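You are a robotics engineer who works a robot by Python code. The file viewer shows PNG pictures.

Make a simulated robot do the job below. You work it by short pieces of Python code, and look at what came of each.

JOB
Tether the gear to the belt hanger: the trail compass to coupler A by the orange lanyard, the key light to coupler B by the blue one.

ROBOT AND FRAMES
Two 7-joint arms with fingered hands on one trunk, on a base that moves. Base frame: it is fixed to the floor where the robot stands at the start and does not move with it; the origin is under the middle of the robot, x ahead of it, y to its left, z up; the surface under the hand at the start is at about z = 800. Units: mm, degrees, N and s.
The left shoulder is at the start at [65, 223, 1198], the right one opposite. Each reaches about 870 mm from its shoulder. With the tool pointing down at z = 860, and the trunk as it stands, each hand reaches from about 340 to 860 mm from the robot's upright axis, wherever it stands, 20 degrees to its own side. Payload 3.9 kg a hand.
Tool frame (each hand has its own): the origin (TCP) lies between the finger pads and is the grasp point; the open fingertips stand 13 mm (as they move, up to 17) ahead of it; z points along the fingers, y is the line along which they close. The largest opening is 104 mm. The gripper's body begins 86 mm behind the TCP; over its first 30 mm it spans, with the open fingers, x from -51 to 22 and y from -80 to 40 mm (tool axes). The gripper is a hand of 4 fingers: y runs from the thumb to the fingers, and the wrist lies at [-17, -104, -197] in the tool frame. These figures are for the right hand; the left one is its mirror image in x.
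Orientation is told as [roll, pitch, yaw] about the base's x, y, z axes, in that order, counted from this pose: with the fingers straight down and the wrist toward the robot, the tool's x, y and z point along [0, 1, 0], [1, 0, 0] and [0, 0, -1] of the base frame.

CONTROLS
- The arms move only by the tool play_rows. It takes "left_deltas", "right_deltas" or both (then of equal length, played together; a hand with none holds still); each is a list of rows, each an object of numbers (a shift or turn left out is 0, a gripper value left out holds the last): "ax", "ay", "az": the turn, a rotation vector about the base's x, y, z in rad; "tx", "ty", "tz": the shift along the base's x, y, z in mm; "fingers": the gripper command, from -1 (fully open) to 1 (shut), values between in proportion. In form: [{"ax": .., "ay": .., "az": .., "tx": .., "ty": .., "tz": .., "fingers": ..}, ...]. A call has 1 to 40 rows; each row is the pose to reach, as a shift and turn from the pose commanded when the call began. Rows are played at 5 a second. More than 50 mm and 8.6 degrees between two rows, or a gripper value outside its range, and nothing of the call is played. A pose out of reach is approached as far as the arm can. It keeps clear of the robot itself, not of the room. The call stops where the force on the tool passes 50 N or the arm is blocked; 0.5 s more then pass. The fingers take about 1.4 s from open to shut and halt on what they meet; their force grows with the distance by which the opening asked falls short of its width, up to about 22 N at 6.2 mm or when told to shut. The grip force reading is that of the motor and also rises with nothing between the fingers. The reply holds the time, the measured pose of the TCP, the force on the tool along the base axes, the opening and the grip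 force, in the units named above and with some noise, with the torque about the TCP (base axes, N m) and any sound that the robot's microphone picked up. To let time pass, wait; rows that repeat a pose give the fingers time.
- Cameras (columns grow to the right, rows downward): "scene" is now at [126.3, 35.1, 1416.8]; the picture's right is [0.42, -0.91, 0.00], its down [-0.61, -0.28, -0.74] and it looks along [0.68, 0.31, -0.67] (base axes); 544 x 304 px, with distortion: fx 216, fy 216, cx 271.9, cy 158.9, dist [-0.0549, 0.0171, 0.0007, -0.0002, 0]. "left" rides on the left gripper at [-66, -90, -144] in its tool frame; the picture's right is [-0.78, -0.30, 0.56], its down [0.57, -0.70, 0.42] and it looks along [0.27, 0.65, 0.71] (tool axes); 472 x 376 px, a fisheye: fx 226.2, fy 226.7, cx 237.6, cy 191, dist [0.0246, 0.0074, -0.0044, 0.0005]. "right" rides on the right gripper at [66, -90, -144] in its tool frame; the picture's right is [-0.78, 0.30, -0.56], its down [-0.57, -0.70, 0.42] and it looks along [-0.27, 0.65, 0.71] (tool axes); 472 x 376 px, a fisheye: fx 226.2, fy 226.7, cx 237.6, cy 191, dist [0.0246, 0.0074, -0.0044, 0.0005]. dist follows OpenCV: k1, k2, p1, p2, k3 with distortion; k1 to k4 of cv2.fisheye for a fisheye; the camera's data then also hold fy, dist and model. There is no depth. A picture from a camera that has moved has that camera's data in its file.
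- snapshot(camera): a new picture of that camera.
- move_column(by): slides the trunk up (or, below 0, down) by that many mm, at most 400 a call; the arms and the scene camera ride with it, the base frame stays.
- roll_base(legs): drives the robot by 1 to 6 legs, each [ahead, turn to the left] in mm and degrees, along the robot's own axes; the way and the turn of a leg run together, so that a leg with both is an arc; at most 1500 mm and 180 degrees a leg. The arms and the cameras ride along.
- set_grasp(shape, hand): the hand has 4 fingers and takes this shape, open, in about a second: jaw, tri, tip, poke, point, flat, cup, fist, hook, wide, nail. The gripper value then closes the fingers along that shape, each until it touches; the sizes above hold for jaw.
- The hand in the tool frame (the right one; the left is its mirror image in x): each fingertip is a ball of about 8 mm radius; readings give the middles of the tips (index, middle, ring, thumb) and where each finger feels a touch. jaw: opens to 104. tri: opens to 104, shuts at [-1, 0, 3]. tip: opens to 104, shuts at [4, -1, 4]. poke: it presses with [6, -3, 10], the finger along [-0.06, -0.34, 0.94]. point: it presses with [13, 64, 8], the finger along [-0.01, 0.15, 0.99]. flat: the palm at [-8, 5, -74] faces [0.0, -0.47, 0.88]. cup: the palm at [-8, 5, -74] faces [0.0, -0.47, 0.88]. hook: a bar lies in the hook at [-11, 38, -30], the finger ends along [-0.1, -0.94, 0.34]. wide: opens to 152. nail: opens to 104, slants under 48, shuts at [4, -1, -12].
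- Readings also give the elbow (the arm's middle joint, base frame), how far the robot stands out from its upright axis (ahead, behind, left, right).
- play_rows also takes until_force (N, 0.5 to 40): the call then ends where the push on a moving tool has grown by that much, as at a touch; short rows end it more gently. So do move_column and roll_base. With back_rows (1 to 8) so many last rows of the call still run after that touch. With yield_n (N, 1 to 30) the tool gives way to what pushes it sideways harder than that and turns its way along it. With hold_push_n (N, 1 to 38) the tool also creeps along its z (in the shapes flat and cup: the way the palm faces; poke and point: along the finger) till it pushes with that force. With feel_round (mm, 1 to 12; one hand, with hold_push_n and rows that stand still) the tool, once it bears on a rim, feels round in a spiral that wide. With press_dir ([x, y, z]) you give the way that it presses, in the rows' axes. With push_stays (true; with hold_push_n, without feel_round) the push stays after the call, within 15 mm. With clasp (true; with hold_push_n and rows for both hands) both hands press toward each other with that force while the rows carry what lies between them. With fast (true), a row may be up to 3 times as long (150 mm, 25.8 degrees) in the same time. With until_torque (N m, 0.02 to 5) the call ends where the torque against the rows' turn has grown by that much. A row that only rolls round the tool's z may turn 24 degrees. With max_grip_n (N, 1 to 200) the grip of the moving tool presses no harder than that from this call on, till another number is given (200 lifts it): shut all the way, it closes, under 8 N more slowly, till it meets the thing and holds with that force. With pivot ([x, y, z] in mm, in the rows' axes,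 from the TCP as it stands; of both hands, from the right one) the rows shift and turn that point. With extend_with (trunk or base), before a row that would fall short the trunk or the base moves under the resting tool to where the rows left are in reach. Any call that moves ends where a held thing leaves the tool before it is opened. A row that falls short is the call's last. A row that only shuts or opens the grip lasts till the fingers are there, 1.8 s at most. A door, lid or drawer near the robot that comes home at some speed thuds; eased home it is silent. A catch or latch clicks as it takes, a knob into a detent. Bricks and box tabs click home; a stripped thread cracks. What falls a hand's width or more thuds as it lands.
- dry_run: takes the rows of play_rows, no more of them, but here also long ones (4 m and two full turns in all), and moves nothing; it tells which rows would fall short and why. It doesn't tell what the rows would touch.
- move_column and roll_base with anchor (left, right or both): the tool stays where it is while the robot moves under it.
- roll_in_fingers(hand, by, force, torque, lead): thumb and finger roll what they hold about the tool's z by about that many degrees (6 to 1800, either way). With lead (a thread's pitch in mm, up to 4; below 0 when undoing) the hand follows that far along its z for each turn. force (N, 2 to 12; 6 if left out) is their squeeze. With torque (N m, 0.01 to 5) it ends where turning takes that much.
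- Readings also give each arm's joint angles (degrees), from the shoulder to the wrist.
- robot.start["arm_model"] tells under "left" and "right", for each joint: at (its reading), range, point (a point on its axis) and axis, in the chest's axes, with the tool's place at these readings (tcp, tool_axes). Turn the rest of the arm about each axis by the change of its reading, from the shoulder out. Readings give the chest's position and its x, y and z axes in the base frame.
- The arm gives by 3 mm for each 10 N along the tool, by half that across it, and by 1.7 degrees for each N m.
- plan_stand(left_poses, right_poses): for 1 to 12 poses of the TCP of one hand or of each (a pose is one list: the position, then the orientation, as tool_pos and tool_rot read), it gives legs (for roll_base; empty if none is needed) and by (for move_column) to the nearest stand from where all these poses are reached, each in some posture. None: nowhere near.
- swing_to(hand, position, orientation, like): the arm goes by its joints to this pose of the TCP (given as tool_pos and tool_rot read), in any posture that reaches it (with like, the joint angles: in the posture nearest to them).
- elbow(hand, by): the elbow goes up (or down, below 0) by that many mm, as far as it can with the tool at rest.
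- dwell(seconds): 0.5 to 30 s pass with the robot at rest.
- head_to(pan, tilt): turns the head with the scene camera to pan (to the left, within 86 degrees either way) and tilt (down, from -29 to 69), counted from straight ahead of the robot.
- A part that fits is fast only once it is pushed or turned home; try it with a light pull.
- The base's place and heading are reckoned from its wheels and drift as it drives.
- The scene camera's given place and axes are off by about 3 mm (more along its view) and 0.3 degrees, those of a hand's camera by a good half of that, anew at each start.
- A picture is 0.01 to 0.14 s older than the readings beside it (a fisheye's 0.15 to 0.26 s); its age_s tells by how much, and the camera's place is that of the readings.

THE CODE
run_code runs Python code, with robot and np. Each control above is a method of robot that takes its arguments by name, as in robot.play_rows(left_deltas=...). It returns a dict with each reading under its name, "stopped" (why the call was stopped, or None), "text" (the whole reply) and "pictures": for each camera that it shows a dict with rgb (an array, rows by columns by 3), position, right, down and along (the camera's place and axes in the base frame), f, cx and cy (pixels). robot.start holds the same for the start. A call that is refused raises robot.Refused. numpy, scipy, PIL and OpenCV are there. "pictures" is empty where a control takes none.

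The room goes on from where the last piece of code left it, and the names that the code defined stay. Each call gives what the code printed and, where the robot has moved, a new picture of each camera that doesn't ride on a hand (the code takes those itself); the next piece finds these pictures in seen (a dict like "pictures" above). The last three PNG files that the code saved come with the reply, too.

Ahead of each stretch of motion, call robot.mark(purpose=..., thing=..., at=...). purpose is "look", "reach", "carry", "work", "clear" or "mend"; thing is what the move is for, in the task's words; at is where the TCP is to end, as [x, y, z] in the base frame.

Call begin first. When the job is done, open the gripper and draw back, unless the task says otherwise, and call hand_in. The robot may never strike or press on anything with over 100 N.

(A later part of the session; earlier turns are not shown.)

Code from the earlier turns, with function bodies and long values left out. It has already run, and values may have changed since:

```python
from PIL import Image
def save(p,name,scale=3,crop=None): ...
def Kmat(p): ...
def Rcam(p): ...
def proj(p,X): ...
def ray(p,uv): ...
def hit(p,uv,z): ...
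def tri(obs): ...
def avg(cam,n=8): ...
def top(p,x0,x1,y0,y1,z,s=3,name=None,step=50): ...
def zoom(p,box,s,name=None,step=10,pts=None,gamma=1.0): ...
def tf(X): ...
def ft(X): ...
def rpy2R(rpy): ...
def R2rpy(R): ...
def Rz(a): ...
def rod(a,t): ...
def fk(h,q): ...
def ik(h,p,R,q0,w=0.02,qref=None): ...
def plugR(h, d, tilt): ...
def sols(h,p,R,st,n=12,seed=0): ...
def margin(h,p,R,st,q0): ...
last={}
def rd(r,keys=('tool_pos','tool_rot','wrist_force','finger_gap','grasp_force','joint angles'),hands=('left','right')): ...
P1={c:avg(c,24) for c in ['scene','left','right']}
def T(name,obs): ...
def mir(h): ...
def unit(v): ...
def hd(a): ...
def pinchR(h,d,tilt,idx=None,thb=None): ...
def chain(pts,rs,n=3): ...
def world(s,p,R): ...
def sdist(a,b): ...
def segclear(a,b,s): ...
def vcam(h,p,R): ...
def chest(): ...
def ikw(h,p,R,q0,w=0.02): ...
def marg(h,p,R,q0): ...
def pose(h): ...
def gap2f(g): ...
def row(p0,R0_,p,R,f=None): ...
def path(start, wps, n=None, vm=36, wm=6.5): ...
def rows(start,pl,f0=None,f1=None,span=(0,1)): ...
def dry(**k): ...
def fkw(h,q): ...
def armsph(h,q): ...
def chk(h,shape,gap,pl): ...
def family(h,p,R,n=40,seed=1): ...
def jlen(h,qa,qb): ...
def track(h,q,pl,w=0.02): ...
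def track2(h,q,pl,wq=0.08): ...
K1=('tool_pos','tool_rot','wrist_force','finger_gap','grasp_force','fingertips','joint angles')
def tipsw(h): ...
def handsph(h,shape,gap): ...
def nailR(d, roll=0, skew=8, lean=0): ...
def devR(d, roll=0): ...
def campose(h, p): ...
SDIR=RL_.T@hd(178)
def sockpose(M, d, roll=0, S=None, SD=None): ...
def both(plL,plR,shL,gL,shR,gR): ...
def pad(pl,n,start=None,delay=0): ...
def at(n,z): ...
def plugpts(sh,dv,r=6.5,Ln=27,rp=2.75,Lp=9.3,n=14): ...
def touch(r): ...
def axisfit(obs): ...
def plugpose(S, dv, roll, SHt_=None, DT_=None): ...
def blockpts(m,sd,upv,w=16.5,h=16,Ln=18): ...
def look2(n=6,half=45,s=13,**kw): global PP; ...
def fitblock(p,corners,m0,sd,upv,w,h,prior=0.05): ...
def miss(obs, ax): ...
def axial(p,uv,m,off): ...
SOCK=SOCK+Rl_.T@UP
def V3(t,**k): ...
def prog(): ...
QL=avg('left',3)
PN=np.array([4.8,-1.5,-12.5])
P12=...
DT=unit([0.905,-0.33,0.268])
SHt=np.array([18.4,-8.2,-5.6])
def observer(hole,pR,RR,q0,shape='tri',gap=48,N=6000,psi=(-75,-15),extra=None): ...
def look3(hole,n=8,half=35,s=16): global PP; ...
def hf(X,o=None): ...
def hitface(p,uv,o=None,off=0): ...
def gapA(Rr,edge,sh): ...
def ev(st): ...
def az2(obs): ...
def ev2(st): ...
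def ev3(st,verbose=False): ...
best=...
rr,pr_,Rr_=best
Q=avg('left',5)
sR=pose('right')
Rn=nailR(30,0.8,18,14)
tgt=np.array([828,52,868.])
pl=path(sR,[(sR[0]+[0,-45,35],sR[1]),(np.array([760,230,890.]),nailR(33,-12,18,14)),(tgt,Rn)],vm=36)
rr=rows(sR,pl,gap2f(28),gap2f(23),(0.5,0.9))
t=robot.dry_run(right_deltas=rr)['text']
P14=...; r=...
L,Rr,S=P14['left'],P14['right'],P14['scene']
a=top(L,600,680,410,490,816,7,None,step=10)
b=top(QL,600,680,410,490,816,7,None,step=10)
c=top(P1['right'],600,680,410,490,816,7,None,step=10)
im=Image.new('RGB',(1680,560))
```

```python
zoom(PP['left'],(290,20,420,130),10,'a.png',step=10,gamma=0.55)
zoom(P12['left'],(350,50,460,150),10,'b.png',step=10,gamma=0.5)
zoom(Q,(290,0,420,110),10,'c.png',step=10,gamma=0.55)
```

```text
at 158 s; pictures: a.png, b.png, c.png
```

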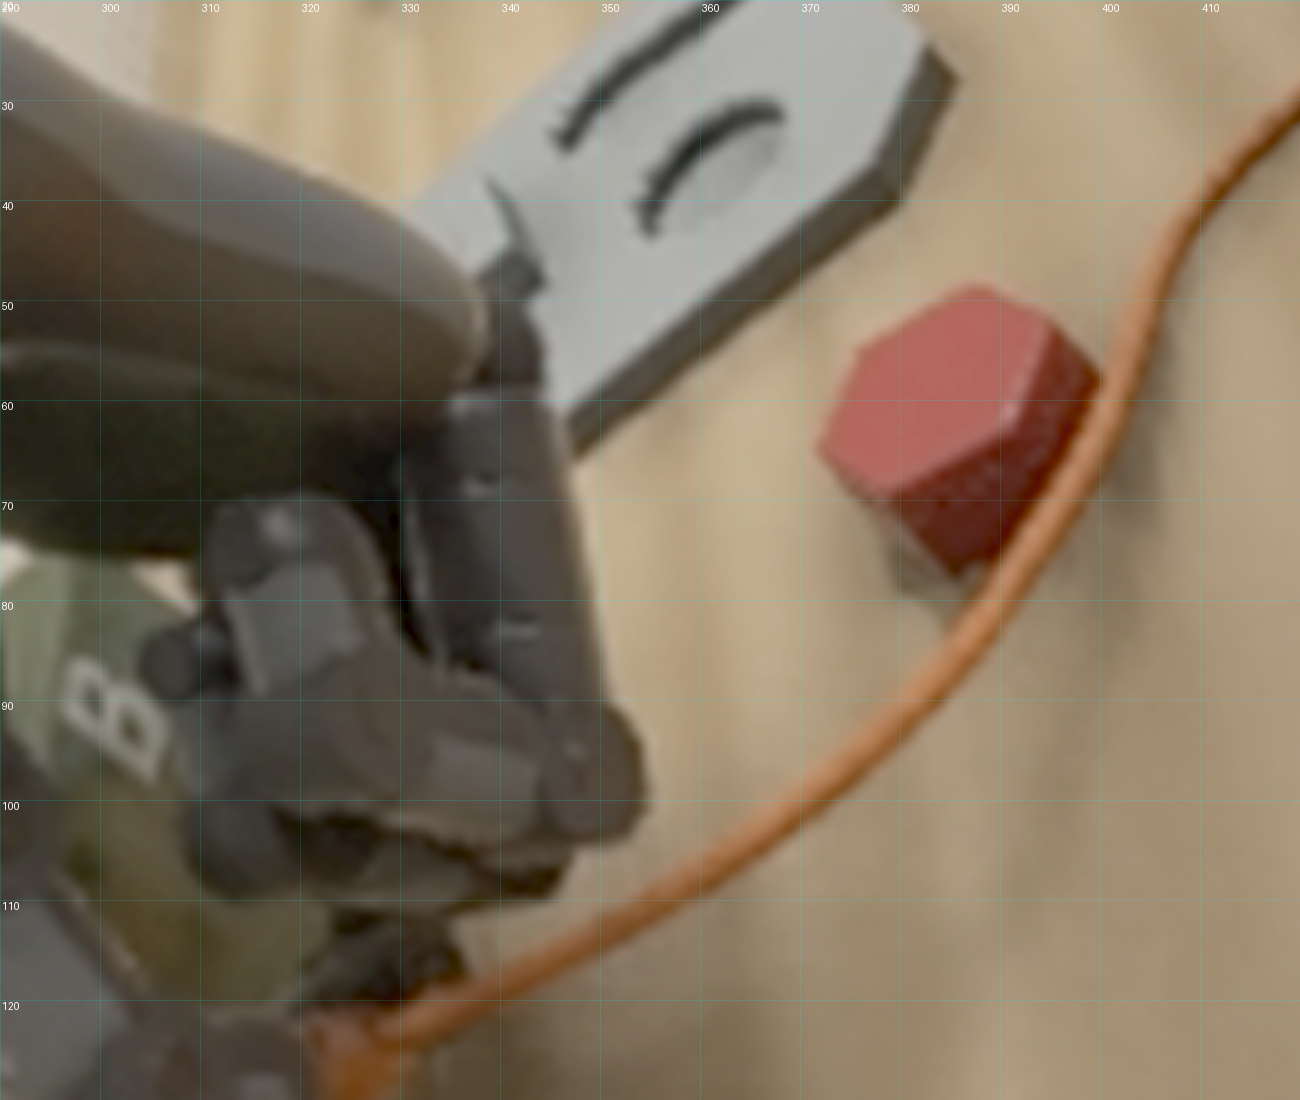

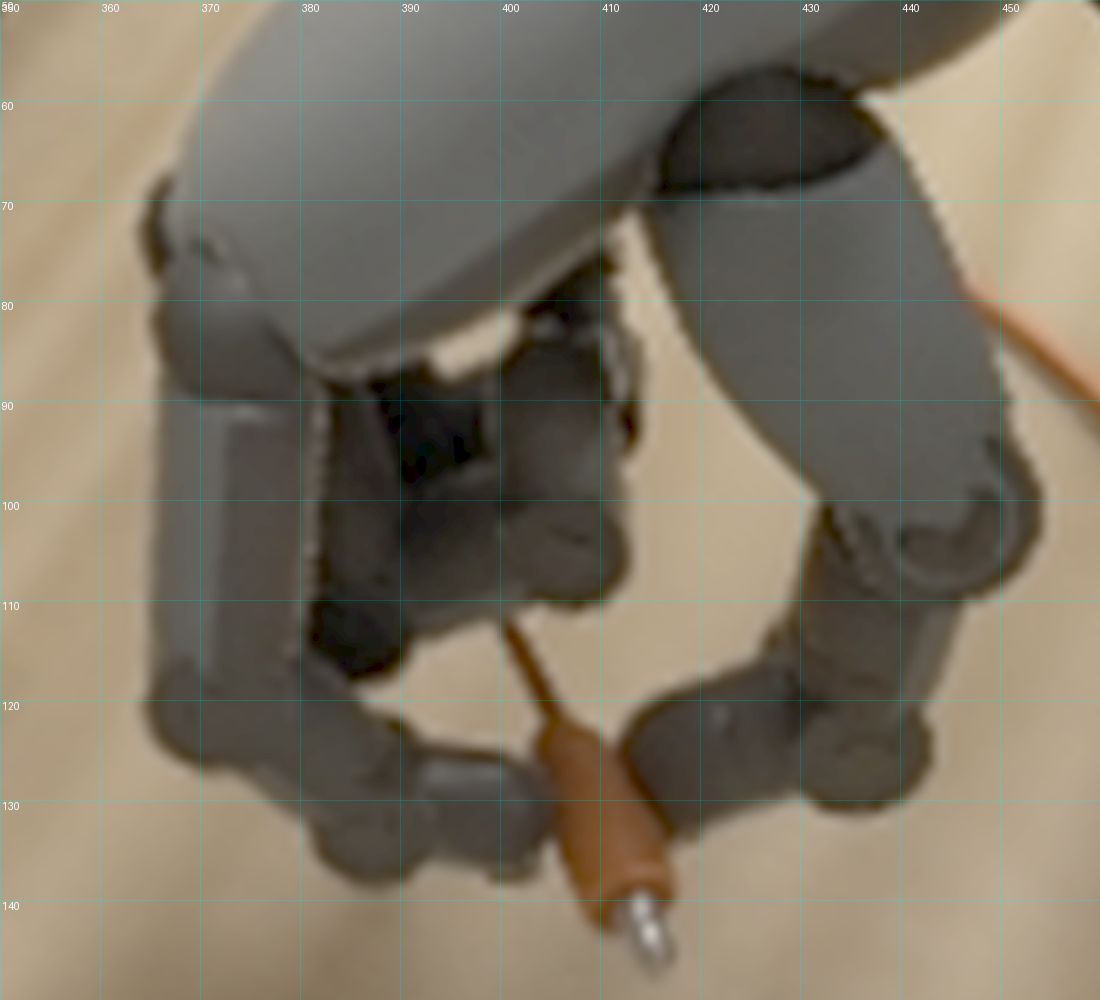

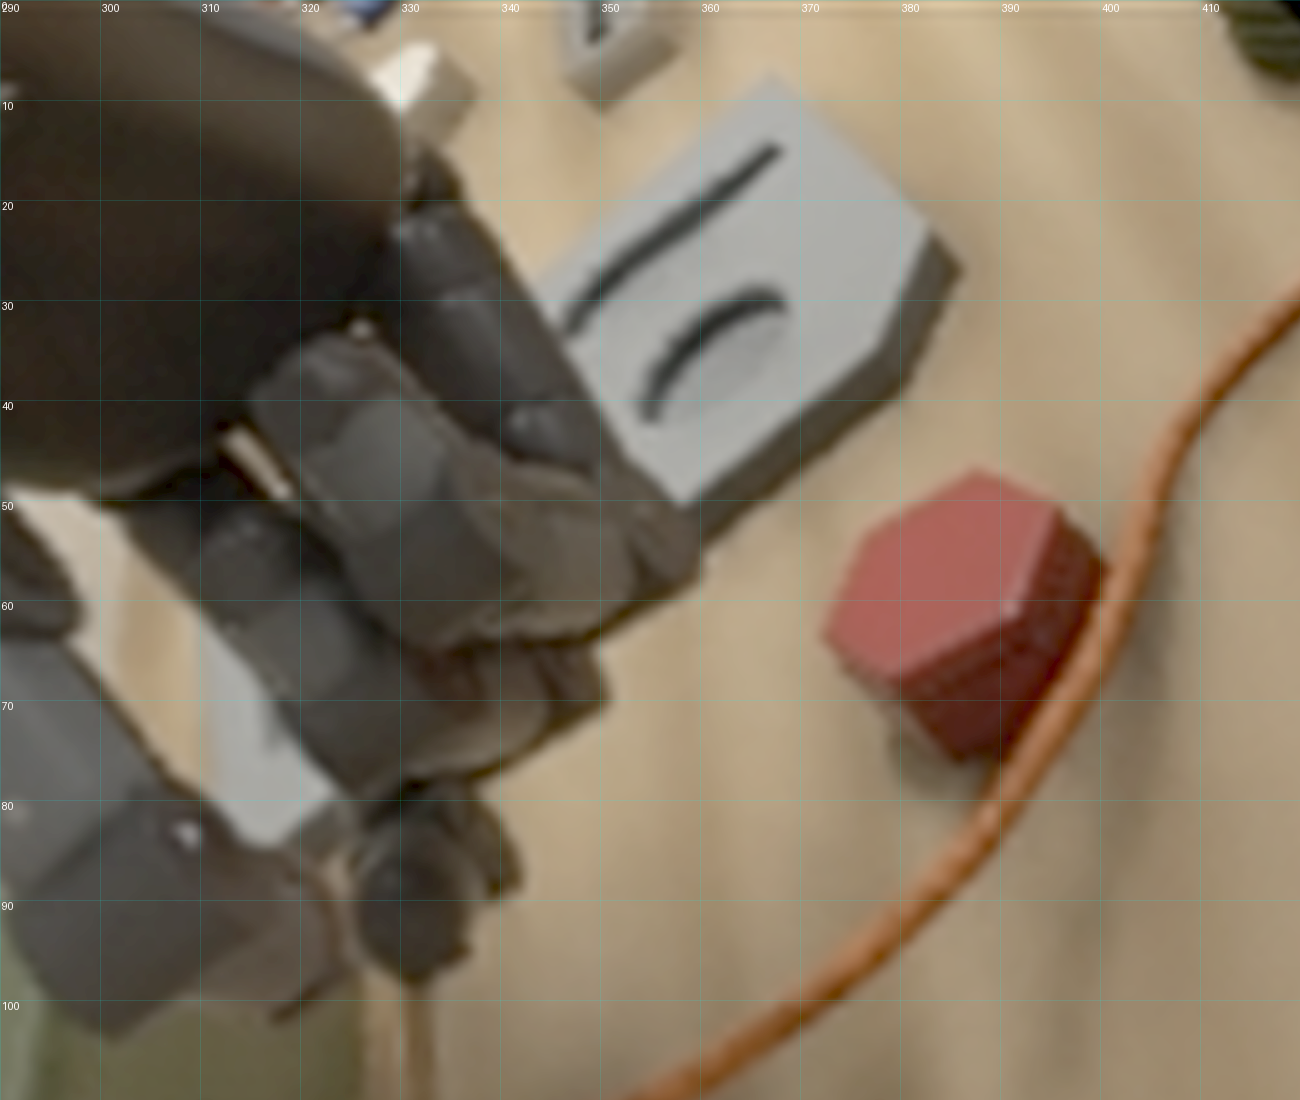

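```python
import inspect, time
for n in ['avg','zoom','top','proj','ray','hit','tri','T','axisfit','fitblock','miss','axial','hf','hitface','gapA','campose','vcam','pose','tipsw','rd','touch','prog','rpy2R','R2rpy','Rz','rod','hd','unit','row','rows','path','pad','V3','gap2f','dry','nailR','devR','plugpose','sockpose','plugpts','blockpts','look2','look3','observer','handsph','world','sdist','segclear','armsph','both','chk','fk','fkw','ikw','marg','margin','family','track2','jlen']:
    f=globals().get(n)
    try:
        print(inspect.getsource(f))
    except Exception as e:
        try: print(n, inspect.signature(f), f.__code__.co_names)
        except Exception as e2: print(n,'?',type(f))
```

```text
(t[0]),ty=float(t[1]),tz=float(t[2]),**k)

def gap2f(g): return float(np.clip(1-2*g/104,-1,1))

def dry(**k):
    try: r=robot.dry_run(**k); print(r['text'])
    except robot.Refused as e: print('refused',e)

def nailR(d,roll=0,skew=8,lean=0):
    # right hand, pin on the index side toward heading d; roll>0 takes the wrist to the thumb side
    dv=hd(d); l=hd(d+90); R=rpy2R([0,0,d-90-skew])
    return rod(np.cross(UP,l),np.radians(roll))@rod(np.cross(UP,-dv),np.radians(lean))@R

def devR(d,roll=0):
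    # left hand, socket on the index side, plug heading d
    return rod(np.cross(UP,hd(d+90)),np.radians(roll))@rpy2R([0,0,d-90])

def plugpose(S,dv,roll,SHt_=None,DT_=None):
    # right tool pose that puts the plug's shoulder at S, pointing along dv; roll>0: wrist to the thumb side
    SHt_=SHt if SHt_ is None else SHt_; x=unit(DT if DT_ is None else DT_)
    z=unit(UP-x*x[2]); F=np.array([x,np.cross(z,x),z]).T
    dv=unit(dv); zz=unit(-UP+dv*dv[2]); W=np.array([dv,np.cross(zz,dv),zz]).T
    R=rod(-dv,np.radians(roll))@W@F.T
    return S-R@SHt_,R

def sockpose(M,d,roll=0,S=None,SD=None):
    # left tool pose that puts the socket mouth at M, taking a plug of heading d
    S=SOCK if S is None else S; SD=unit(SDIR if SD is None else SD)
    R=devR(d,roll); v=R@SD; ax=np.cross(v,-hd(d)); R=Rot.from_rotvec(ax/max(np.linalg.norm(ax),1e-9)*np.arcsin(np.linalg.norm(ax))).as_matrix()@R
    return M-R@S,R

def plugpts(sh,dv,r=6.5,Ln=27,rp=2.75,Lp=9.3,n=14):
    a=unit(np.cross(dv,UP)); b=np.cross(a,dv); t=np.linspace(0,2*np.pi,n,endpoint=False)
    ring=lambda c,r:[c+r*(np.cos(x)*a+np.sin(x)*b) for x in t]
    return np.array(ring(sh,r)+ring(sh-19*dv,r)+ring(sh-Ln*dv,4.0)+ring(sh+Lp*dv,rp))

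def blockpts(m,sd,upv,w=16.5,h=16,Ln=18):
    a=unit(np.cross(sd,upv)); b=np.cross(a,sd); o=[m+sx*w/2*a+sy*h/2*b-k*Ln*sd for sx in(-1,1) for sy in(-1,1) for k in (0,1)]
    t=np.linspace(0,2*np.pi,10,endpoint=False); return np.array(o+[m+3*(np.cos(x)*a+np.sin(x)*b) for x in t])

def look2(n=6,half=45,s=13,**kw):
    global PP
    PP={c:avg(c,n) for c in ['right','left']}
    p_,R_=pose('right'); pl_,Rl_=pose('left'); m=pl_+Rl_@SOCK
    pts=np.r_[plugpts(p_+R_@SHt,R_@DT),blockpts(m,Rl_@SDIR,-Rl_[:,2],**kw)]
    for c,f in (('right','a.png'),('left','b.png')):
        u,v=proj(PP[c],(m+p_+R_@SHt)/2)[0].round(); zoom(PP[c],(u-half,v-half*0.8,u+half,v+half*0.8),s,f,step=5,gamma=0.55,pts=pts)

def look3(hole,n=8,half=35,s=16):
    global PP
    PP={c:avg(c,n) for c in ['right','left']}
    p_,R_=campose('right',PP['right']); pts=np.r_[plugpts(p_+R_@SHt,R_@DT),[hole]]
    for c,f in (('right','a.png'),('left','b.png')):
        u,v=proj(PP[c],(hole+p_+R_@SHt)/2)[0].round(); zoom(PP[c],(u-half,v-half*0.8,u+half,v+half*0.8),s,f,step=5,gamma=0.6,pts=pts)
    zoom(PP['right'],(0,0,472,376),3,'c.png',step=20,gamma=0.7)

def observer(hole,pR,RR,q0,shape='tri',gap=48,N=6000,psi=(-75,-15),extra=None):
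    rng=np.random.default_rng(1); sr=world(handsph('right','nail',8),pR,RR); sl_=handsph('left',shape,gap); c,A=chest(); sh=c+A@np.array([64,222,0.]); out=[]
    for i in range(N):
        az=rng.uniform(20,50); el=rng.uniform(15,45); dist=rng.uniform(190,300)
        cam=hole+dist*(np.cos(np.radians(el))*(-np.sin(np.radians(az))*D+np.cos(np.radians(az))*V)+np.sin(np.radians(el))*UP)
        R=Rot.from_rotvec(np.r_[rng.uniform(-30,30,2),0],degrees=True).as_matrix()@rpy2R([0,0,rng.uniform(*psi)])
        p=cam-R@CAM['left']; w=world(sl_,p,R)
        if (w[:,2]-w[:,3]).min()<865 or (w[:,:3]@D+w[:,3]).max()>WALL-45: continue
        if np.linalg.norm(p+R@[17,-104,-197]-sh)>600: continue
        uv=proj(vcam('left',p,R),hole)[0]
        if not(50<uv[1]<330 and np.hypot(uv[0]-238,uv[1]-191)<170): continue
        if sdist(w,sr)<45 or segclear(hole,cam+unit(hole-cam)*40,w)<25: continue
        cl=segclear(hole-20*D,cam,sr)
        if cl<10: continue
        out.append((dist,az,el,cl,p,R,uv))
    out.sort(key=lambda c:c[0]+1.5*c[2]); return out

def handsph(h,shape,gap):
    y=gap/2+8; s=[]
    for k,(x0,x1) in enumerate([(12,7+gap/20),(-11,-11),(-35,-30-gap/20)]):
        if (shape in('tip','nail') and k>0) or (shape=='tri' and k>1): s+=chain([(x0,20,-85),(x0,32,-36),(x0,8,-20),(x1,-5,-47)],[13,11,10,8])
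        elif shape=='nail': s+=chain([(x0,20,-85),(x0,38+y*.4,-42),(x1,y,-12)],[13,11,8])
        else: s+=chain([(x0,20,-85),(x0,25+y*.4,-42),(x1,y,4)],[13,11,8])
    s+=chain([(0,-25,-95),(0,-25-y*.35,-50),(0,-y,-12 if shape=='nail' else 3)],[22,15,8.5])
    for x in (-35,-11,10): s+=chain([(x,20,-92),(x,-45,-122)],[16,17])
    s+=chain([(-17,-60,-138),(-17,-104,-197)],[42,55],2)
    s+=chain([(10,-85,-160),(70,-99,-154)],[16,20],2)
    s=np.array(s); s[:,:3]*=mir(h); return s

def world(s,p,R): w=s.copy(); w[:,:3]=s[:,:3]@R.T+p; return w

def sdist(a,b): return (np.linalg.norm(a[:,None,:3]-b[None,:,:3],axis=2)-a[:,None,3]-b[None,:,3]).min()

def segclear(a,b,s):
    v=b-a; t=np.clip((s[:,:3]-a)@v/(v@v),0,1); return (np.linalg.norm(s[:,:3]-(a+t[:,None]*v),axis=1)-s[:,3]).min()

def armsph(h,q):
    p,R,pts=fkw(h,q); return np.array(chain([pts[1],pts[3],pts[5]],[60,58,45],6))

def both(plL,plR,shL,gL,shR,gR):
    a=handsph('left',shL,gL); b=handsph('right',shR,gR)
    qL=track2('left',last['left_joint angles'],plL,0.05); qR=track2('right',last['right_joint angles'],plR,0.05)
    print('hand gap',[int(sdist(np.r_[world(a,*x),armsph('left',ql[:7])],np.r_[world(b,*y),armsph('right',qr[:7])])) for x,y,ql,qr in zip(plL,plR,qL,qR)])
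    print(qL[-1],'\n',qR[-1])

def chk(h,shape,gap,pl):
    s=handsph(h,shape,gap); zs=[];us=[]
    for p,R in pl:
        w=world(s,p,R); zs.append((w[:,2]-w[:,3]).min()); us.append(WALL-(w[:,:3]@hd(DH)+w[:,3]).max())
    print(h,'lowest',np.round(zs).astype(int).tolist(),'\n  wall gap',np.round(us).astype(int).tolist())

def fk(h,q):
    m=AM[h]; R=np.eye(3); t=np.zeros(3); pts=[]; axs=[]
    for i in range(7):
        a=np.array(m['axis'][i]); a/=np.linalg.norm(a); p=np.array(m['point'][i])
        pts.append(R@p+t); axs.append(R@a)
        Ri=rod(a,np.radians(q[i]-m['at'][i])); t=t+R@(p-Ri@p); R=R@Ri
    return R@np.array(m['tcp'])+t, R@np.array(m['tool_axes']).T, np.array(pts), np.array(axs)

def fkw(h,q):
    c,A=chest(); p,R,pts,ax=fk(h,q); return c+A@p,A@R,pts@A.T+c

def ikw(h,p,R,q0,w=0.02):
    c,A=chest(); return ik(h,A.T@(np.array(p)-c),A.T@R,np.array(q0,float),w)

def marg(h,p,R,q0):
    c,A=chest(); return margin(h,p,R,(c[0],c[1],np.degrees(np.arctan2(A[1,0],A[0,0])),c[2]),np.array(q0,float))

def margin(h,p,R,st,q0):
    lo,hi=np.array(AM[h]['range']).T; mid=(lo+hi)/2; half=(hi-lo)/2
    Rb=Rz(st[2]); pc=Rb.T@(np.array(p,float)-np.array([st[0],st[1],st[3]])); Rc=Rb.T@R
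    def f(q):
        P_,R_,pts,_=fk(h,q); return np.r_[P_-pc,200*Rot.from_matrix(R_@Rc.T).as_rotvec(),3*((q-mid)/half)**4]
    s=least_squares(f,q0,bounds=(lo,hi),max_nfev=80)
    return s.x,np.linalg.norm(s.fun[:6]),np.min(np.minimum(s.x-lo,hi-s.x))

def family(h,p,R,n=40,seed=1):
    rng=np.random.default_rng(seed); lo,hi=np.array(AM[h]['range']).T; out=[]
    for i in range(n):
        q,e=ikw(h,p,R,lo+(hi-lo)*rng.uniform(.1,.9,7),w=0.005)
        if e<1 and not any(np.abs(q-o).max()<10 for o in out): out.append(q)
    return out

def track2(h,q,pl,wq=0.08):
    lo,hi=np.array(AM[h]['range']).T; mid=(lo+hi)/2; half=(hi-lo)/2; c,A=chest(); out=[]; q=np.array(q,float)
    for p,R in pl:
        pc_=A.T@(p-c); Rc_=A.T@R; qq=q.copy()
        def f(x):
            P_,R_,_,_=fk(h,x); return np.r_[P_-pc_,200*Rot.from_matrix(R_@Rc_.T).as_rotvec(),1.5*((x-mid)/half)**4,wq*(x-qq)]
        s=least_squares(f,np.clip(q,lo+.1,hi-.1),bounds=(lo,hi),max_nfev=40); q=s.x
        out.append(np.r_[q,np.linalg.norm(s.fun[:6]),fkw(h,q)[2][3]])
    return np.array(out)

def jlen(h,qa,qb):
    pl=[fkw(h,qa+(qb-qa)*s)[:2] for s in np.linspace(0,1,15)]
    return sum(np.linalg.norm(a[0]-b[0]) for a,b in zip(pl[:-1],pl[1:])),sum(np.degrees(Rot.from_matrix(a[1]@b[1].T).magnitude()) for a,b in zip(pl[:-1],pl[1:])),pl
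at 158 s; pictures: none, as the robot has not moved
```

```python
P15={c:avg(c,8) for c in ['scene','left','right']}
zoom(P15['scene'],(0,0,544,304),3,'a.png',step=20)
zoom(P15['left'],(0,0,472,376),3,'b.png',step=20,gamma=0.8)
zoom(P15['right'],(0,0,472,376),3,'c.png',step=20,gamma=0.8)
```

```text
at 158 s; pictures: a.png, b.png, c.png
```

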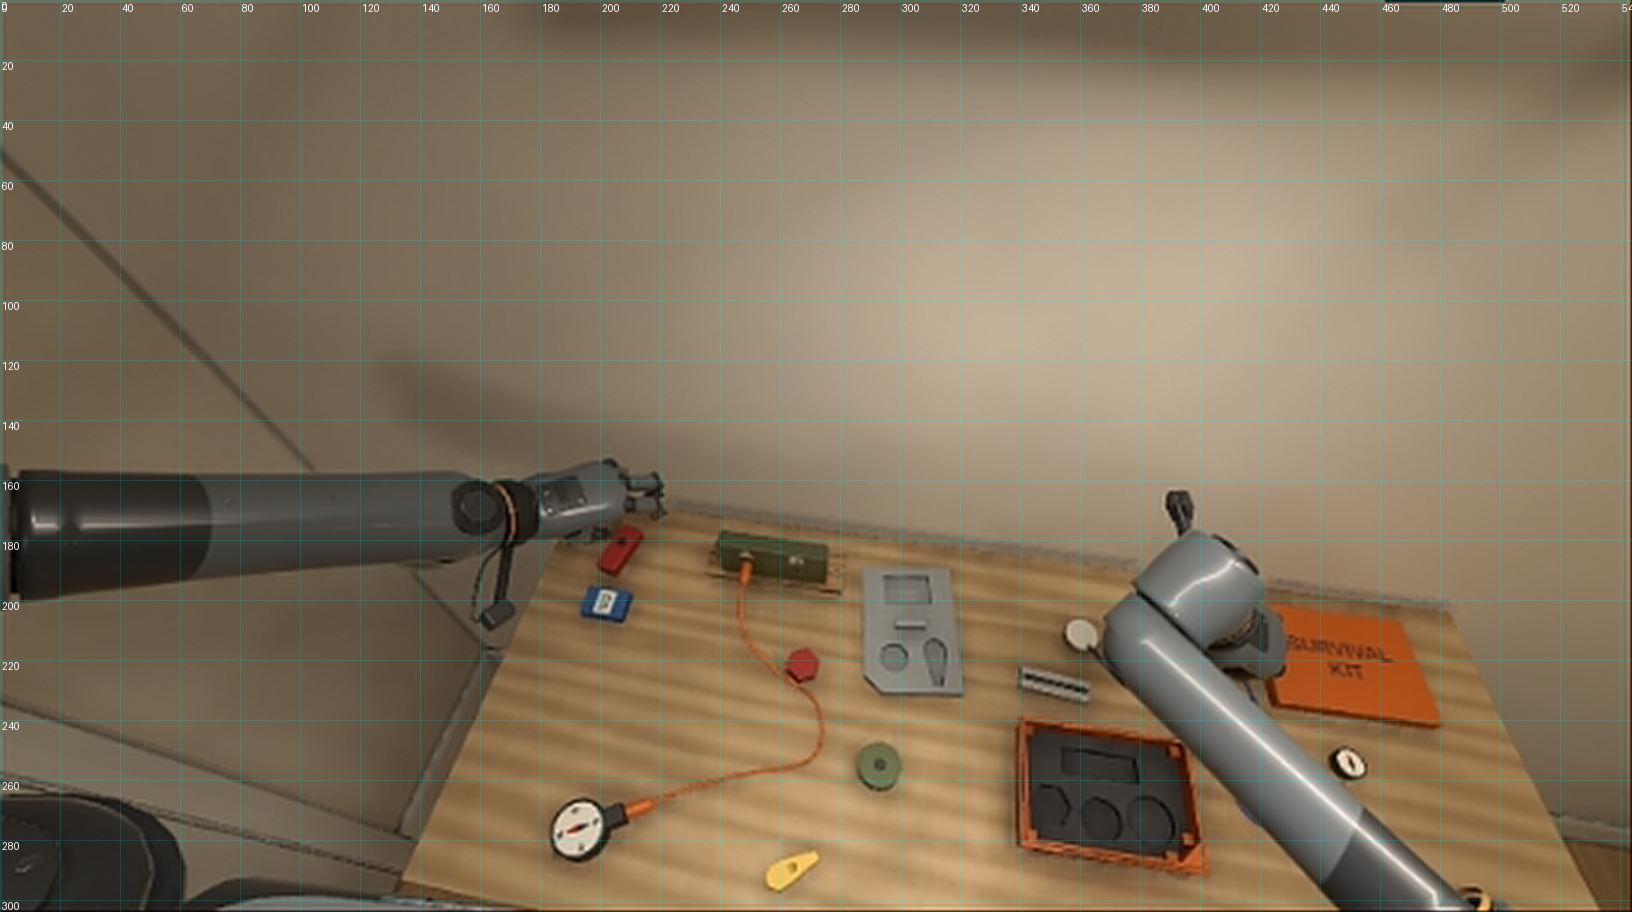

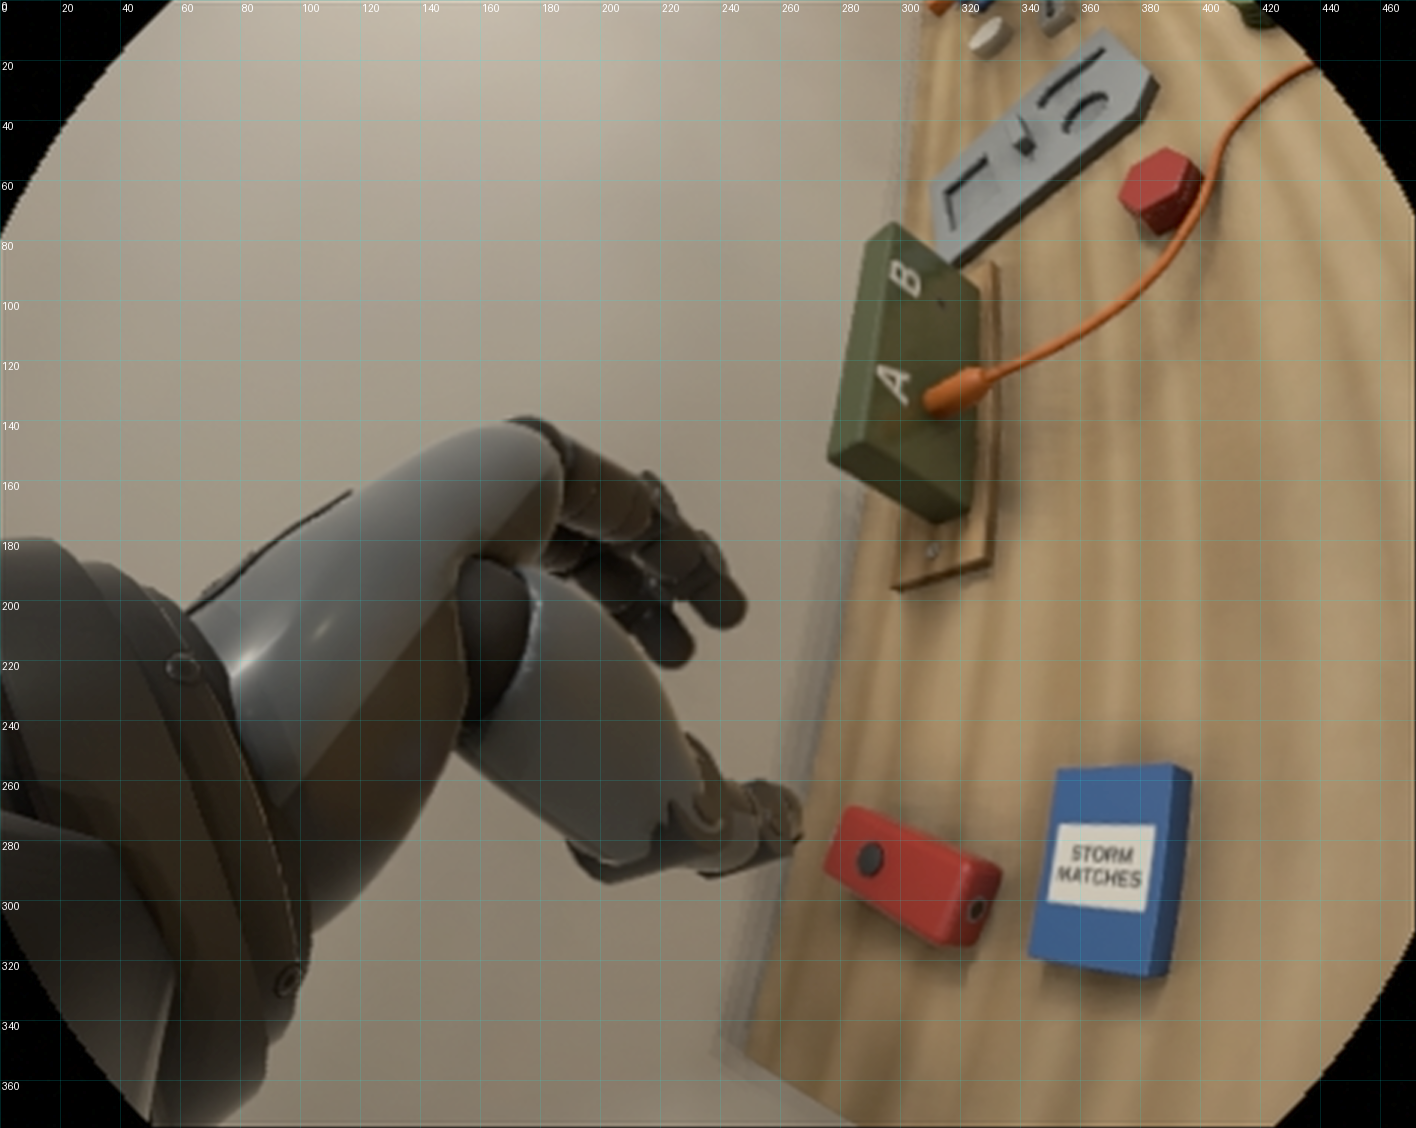

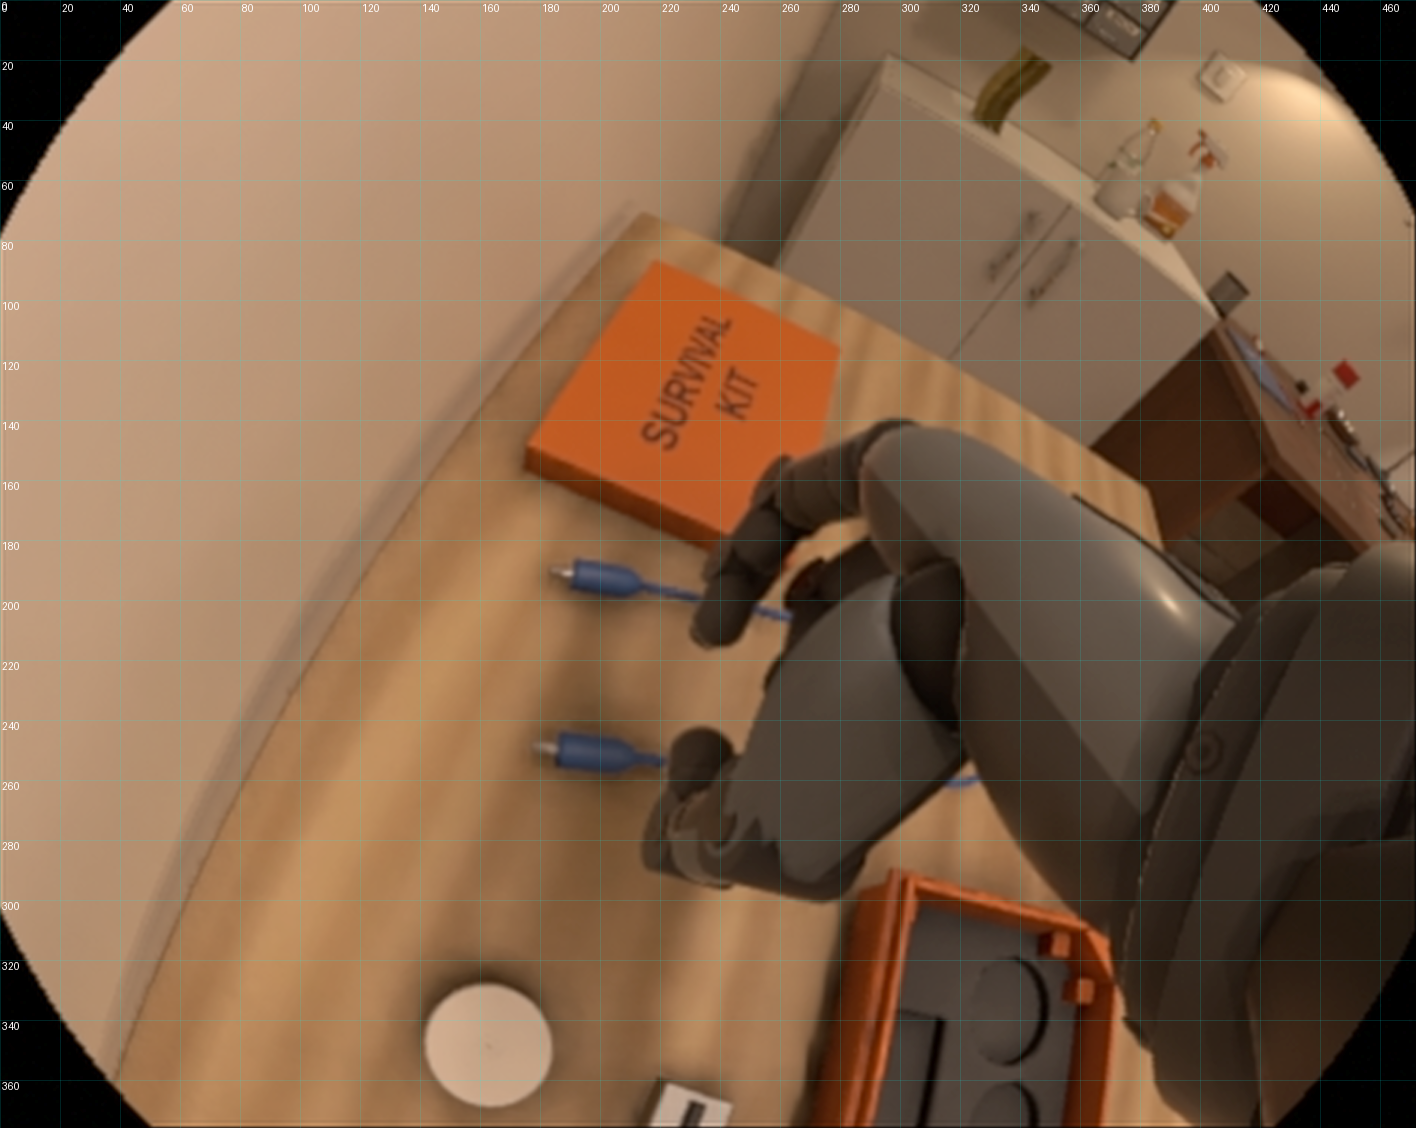

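```python
top(P15['right'],720,1000,-120,200,807,s=4,name='a.png',step=20)
zoom(P15['right'],(160,130,280,270),9,'b.png',step=10,gamma=0.7)
zoom(P15['left'],(260,250,360,330),13,'c.png',step=5,gamma=0.7)
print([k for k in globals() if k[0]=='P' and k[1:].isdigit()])
print(SOCK,SDIR,DT,SHt,PN, last['left_fingertips'], last['right_fingertips'])
```

```text
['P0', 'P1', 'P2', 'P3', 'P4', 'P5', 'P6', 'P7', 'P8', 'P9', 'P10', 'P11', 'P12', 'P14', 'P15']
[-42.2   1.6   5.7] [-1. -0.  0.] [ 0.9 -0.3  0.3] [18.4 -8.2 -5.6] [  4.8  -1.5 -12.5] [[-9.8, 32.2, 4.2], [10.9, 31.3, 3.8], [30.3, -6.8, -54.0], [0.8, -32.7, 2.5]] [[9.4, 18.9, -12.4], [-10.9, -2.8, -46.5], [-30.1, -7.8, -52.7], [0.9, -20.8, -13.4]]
at 158 s; pictures: a.png, b.png, c.png
```

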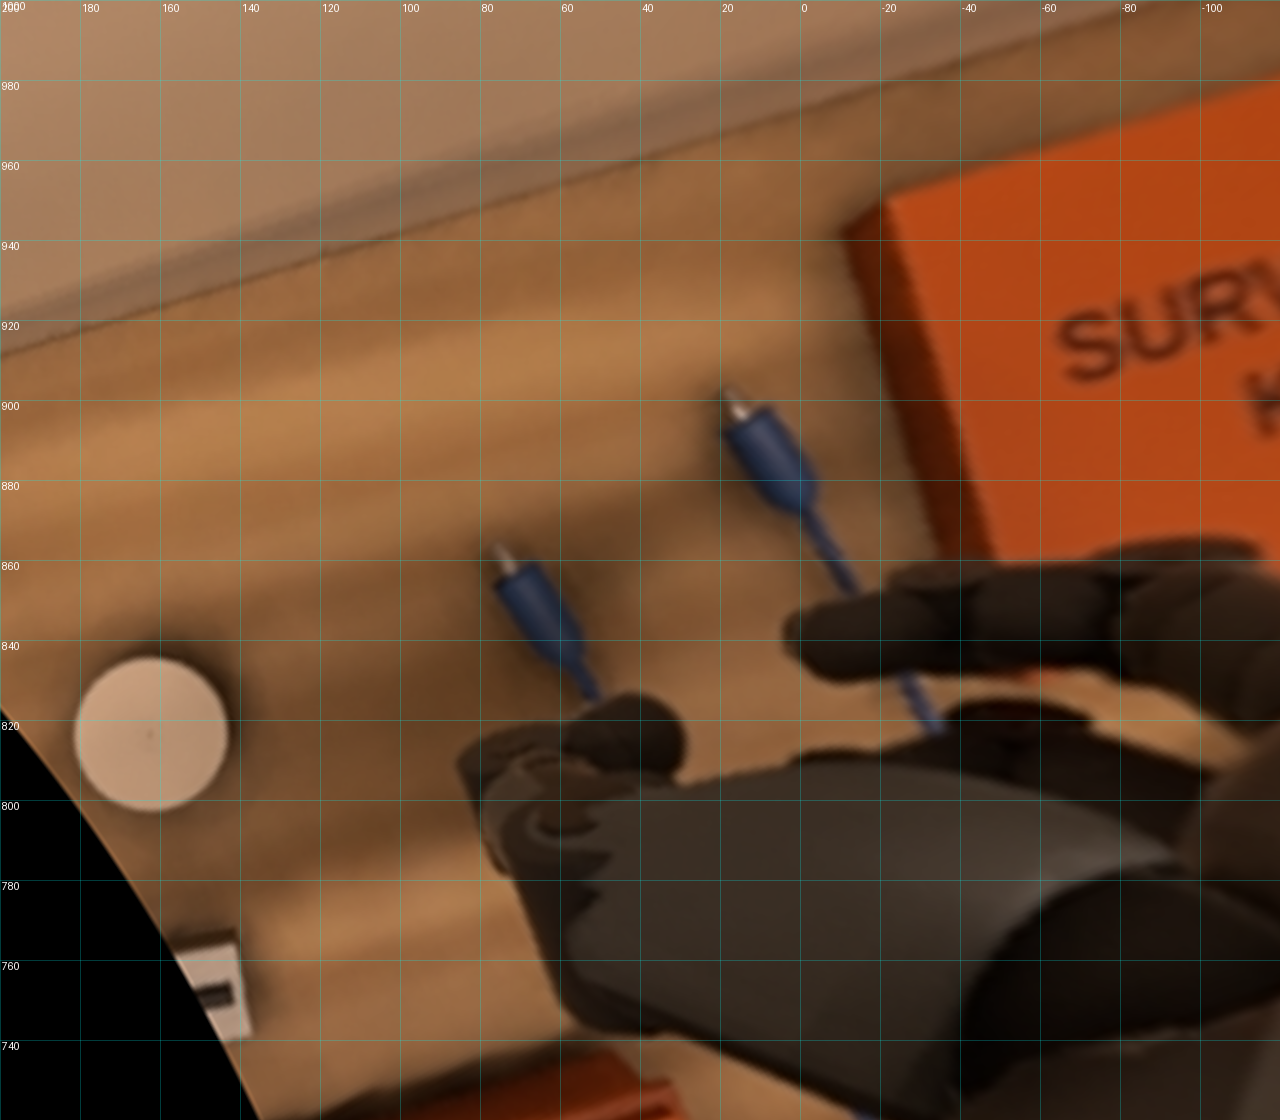

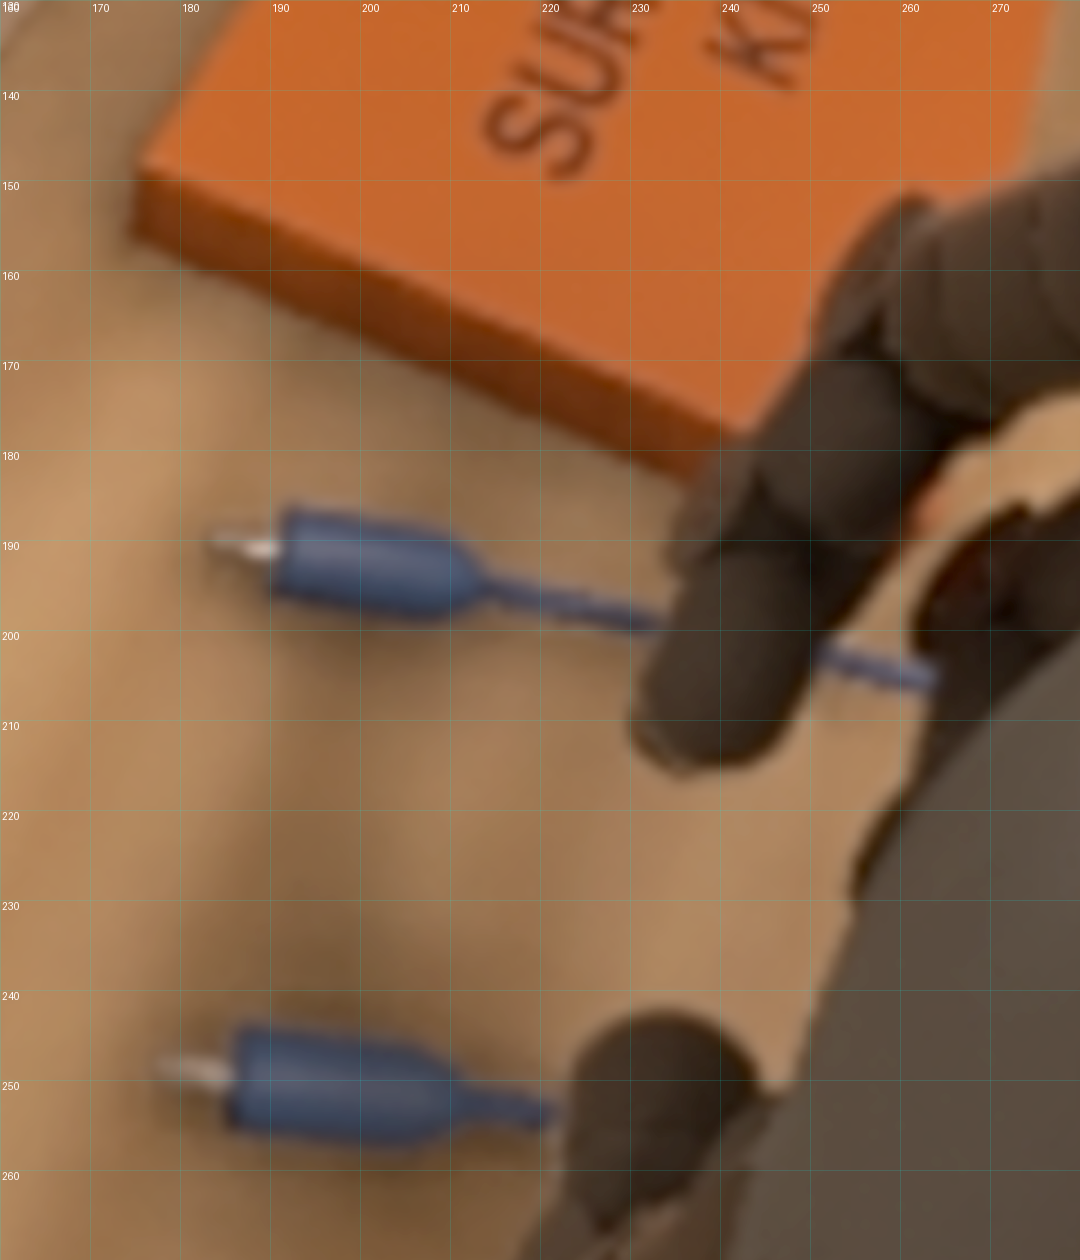

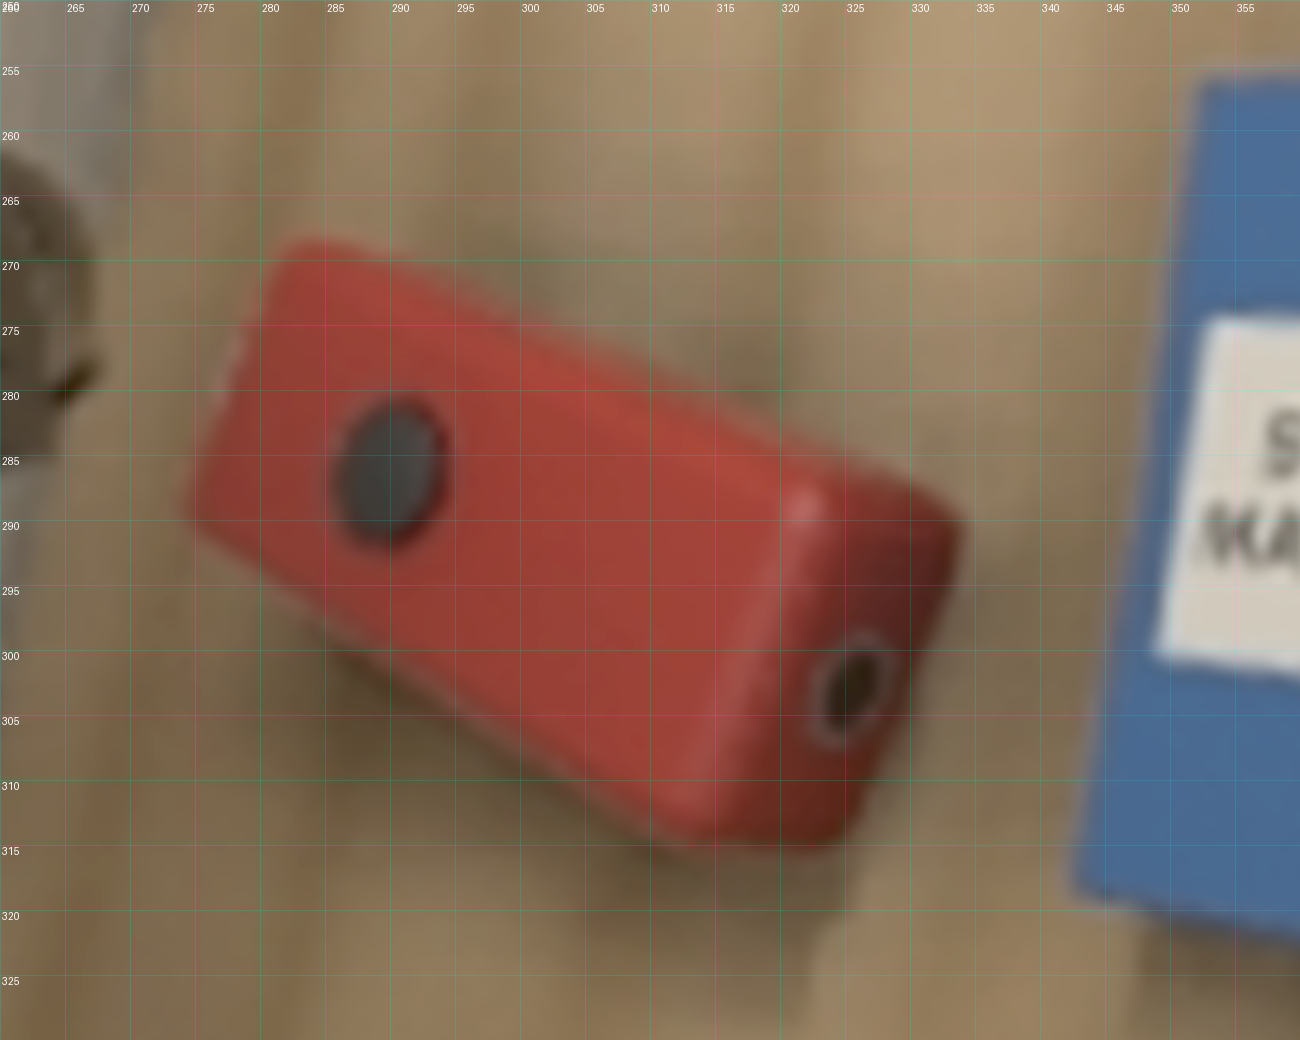

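```python
Rr=P15['right']; pR,RR=campose('right',Rr); print(pR,R2rpy(RR))
lb=[hit(Rr,uv,800) for uv in [(174.3,156.3),(200,168.3),(237.5,184)]]; print('lid bottom',np.round(lb,1))
for z in (810,812,814,816): print(z,np.round([hit(Rr,uv,z) for uv in [(175.5,148.7),(200,159.6),(242,178)]],1).tolist())
def intool(p,uv,x,h='right'):
    p_,R_=campose(h,p); o=R_.T@(p['position']-p_); v=R_.T@ray(p,uv); return o+v*(x-o[0])/v[0]
zoom(Rr,(215,130,330,230),11,'a.png',step=5,gamma=0.5)
for uv in [(239,207),(244,187),(258,165),(295,150)]: print(uv,[intool(Rr,uv,x).round(1).tolist() for x in (10,12)])
for nm,us in (('p1',[(177.3,248.3),(185.7,249.2),(211,252)]),('p2',[(182.7,190.3),(191,191.3),(214,195)])):
    q=np.array([hit(Rr,u,806.7) for u in us]); print(nm,q.round(1).tolist(),np.degrees(np.arctan2(*(q[0]-q[2])[[1,0]])))
# wall foot
print([hit(Rr,uv,800).round(1).tolist() for uv in [(38,360),(95,232),(160,135),(212,72)]])
```

```text
[830.   57.3 868.6] [ 13.6   3.3 -77.2]
lid bottom [[945.4 -15.  800. ]
 [909.8 -25.  800. ]
 [860.  -42.  800. ]]
810 [[948.2, -18.4, 810.0], [915.3, -28.4, 810.0], [859.7, -46.3, 810.0]]
812 [[947.2, -16.9, 812.0], [914.6, -26.9, 812.0], [859.6, -44.6, 812.0]]
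814 [[946.2, -15.4, 814.0], [913.9, -25.3, 814.0], [859.4, -42.9, 814.0]]
816 [[945.3, -14.0, 816.0], [913.3, -23.7, 816.0], [859.3, -41.1, 816.0]]
(239, 207) [[10.0, 17.3, -11.8], [12.0, 13.5, -16.5]]
(244, 187) [[10.0, 43.9, -5.9], [12.0, 39.1, -10.8]]
(258, 165) [[10.0, 65.6, -17.7], [12.0, 60.1, -22.2]]
(295, 150) [[10.0, 41.9, -68.9], [12.0, 37.2, -71.5]]
p1 [[864.1, 76.0, 806.7], [857.0, 71.2, 806.7], [834.9, 56.4, 806.7]] 33.95172224433814
p2 [[902.8, 19.5, 806.7], [895.0, 13.7, 806.7], [872.2, -1.8, 806.7]] 34.970591029683206
[[896.5, 256.3, 800.0], [939.9, 120.2, 800.0], [984.4, -27.9, 800.0], [1048.6, -235.1, 800.0]]
at 158 s; pictures: a.png
```

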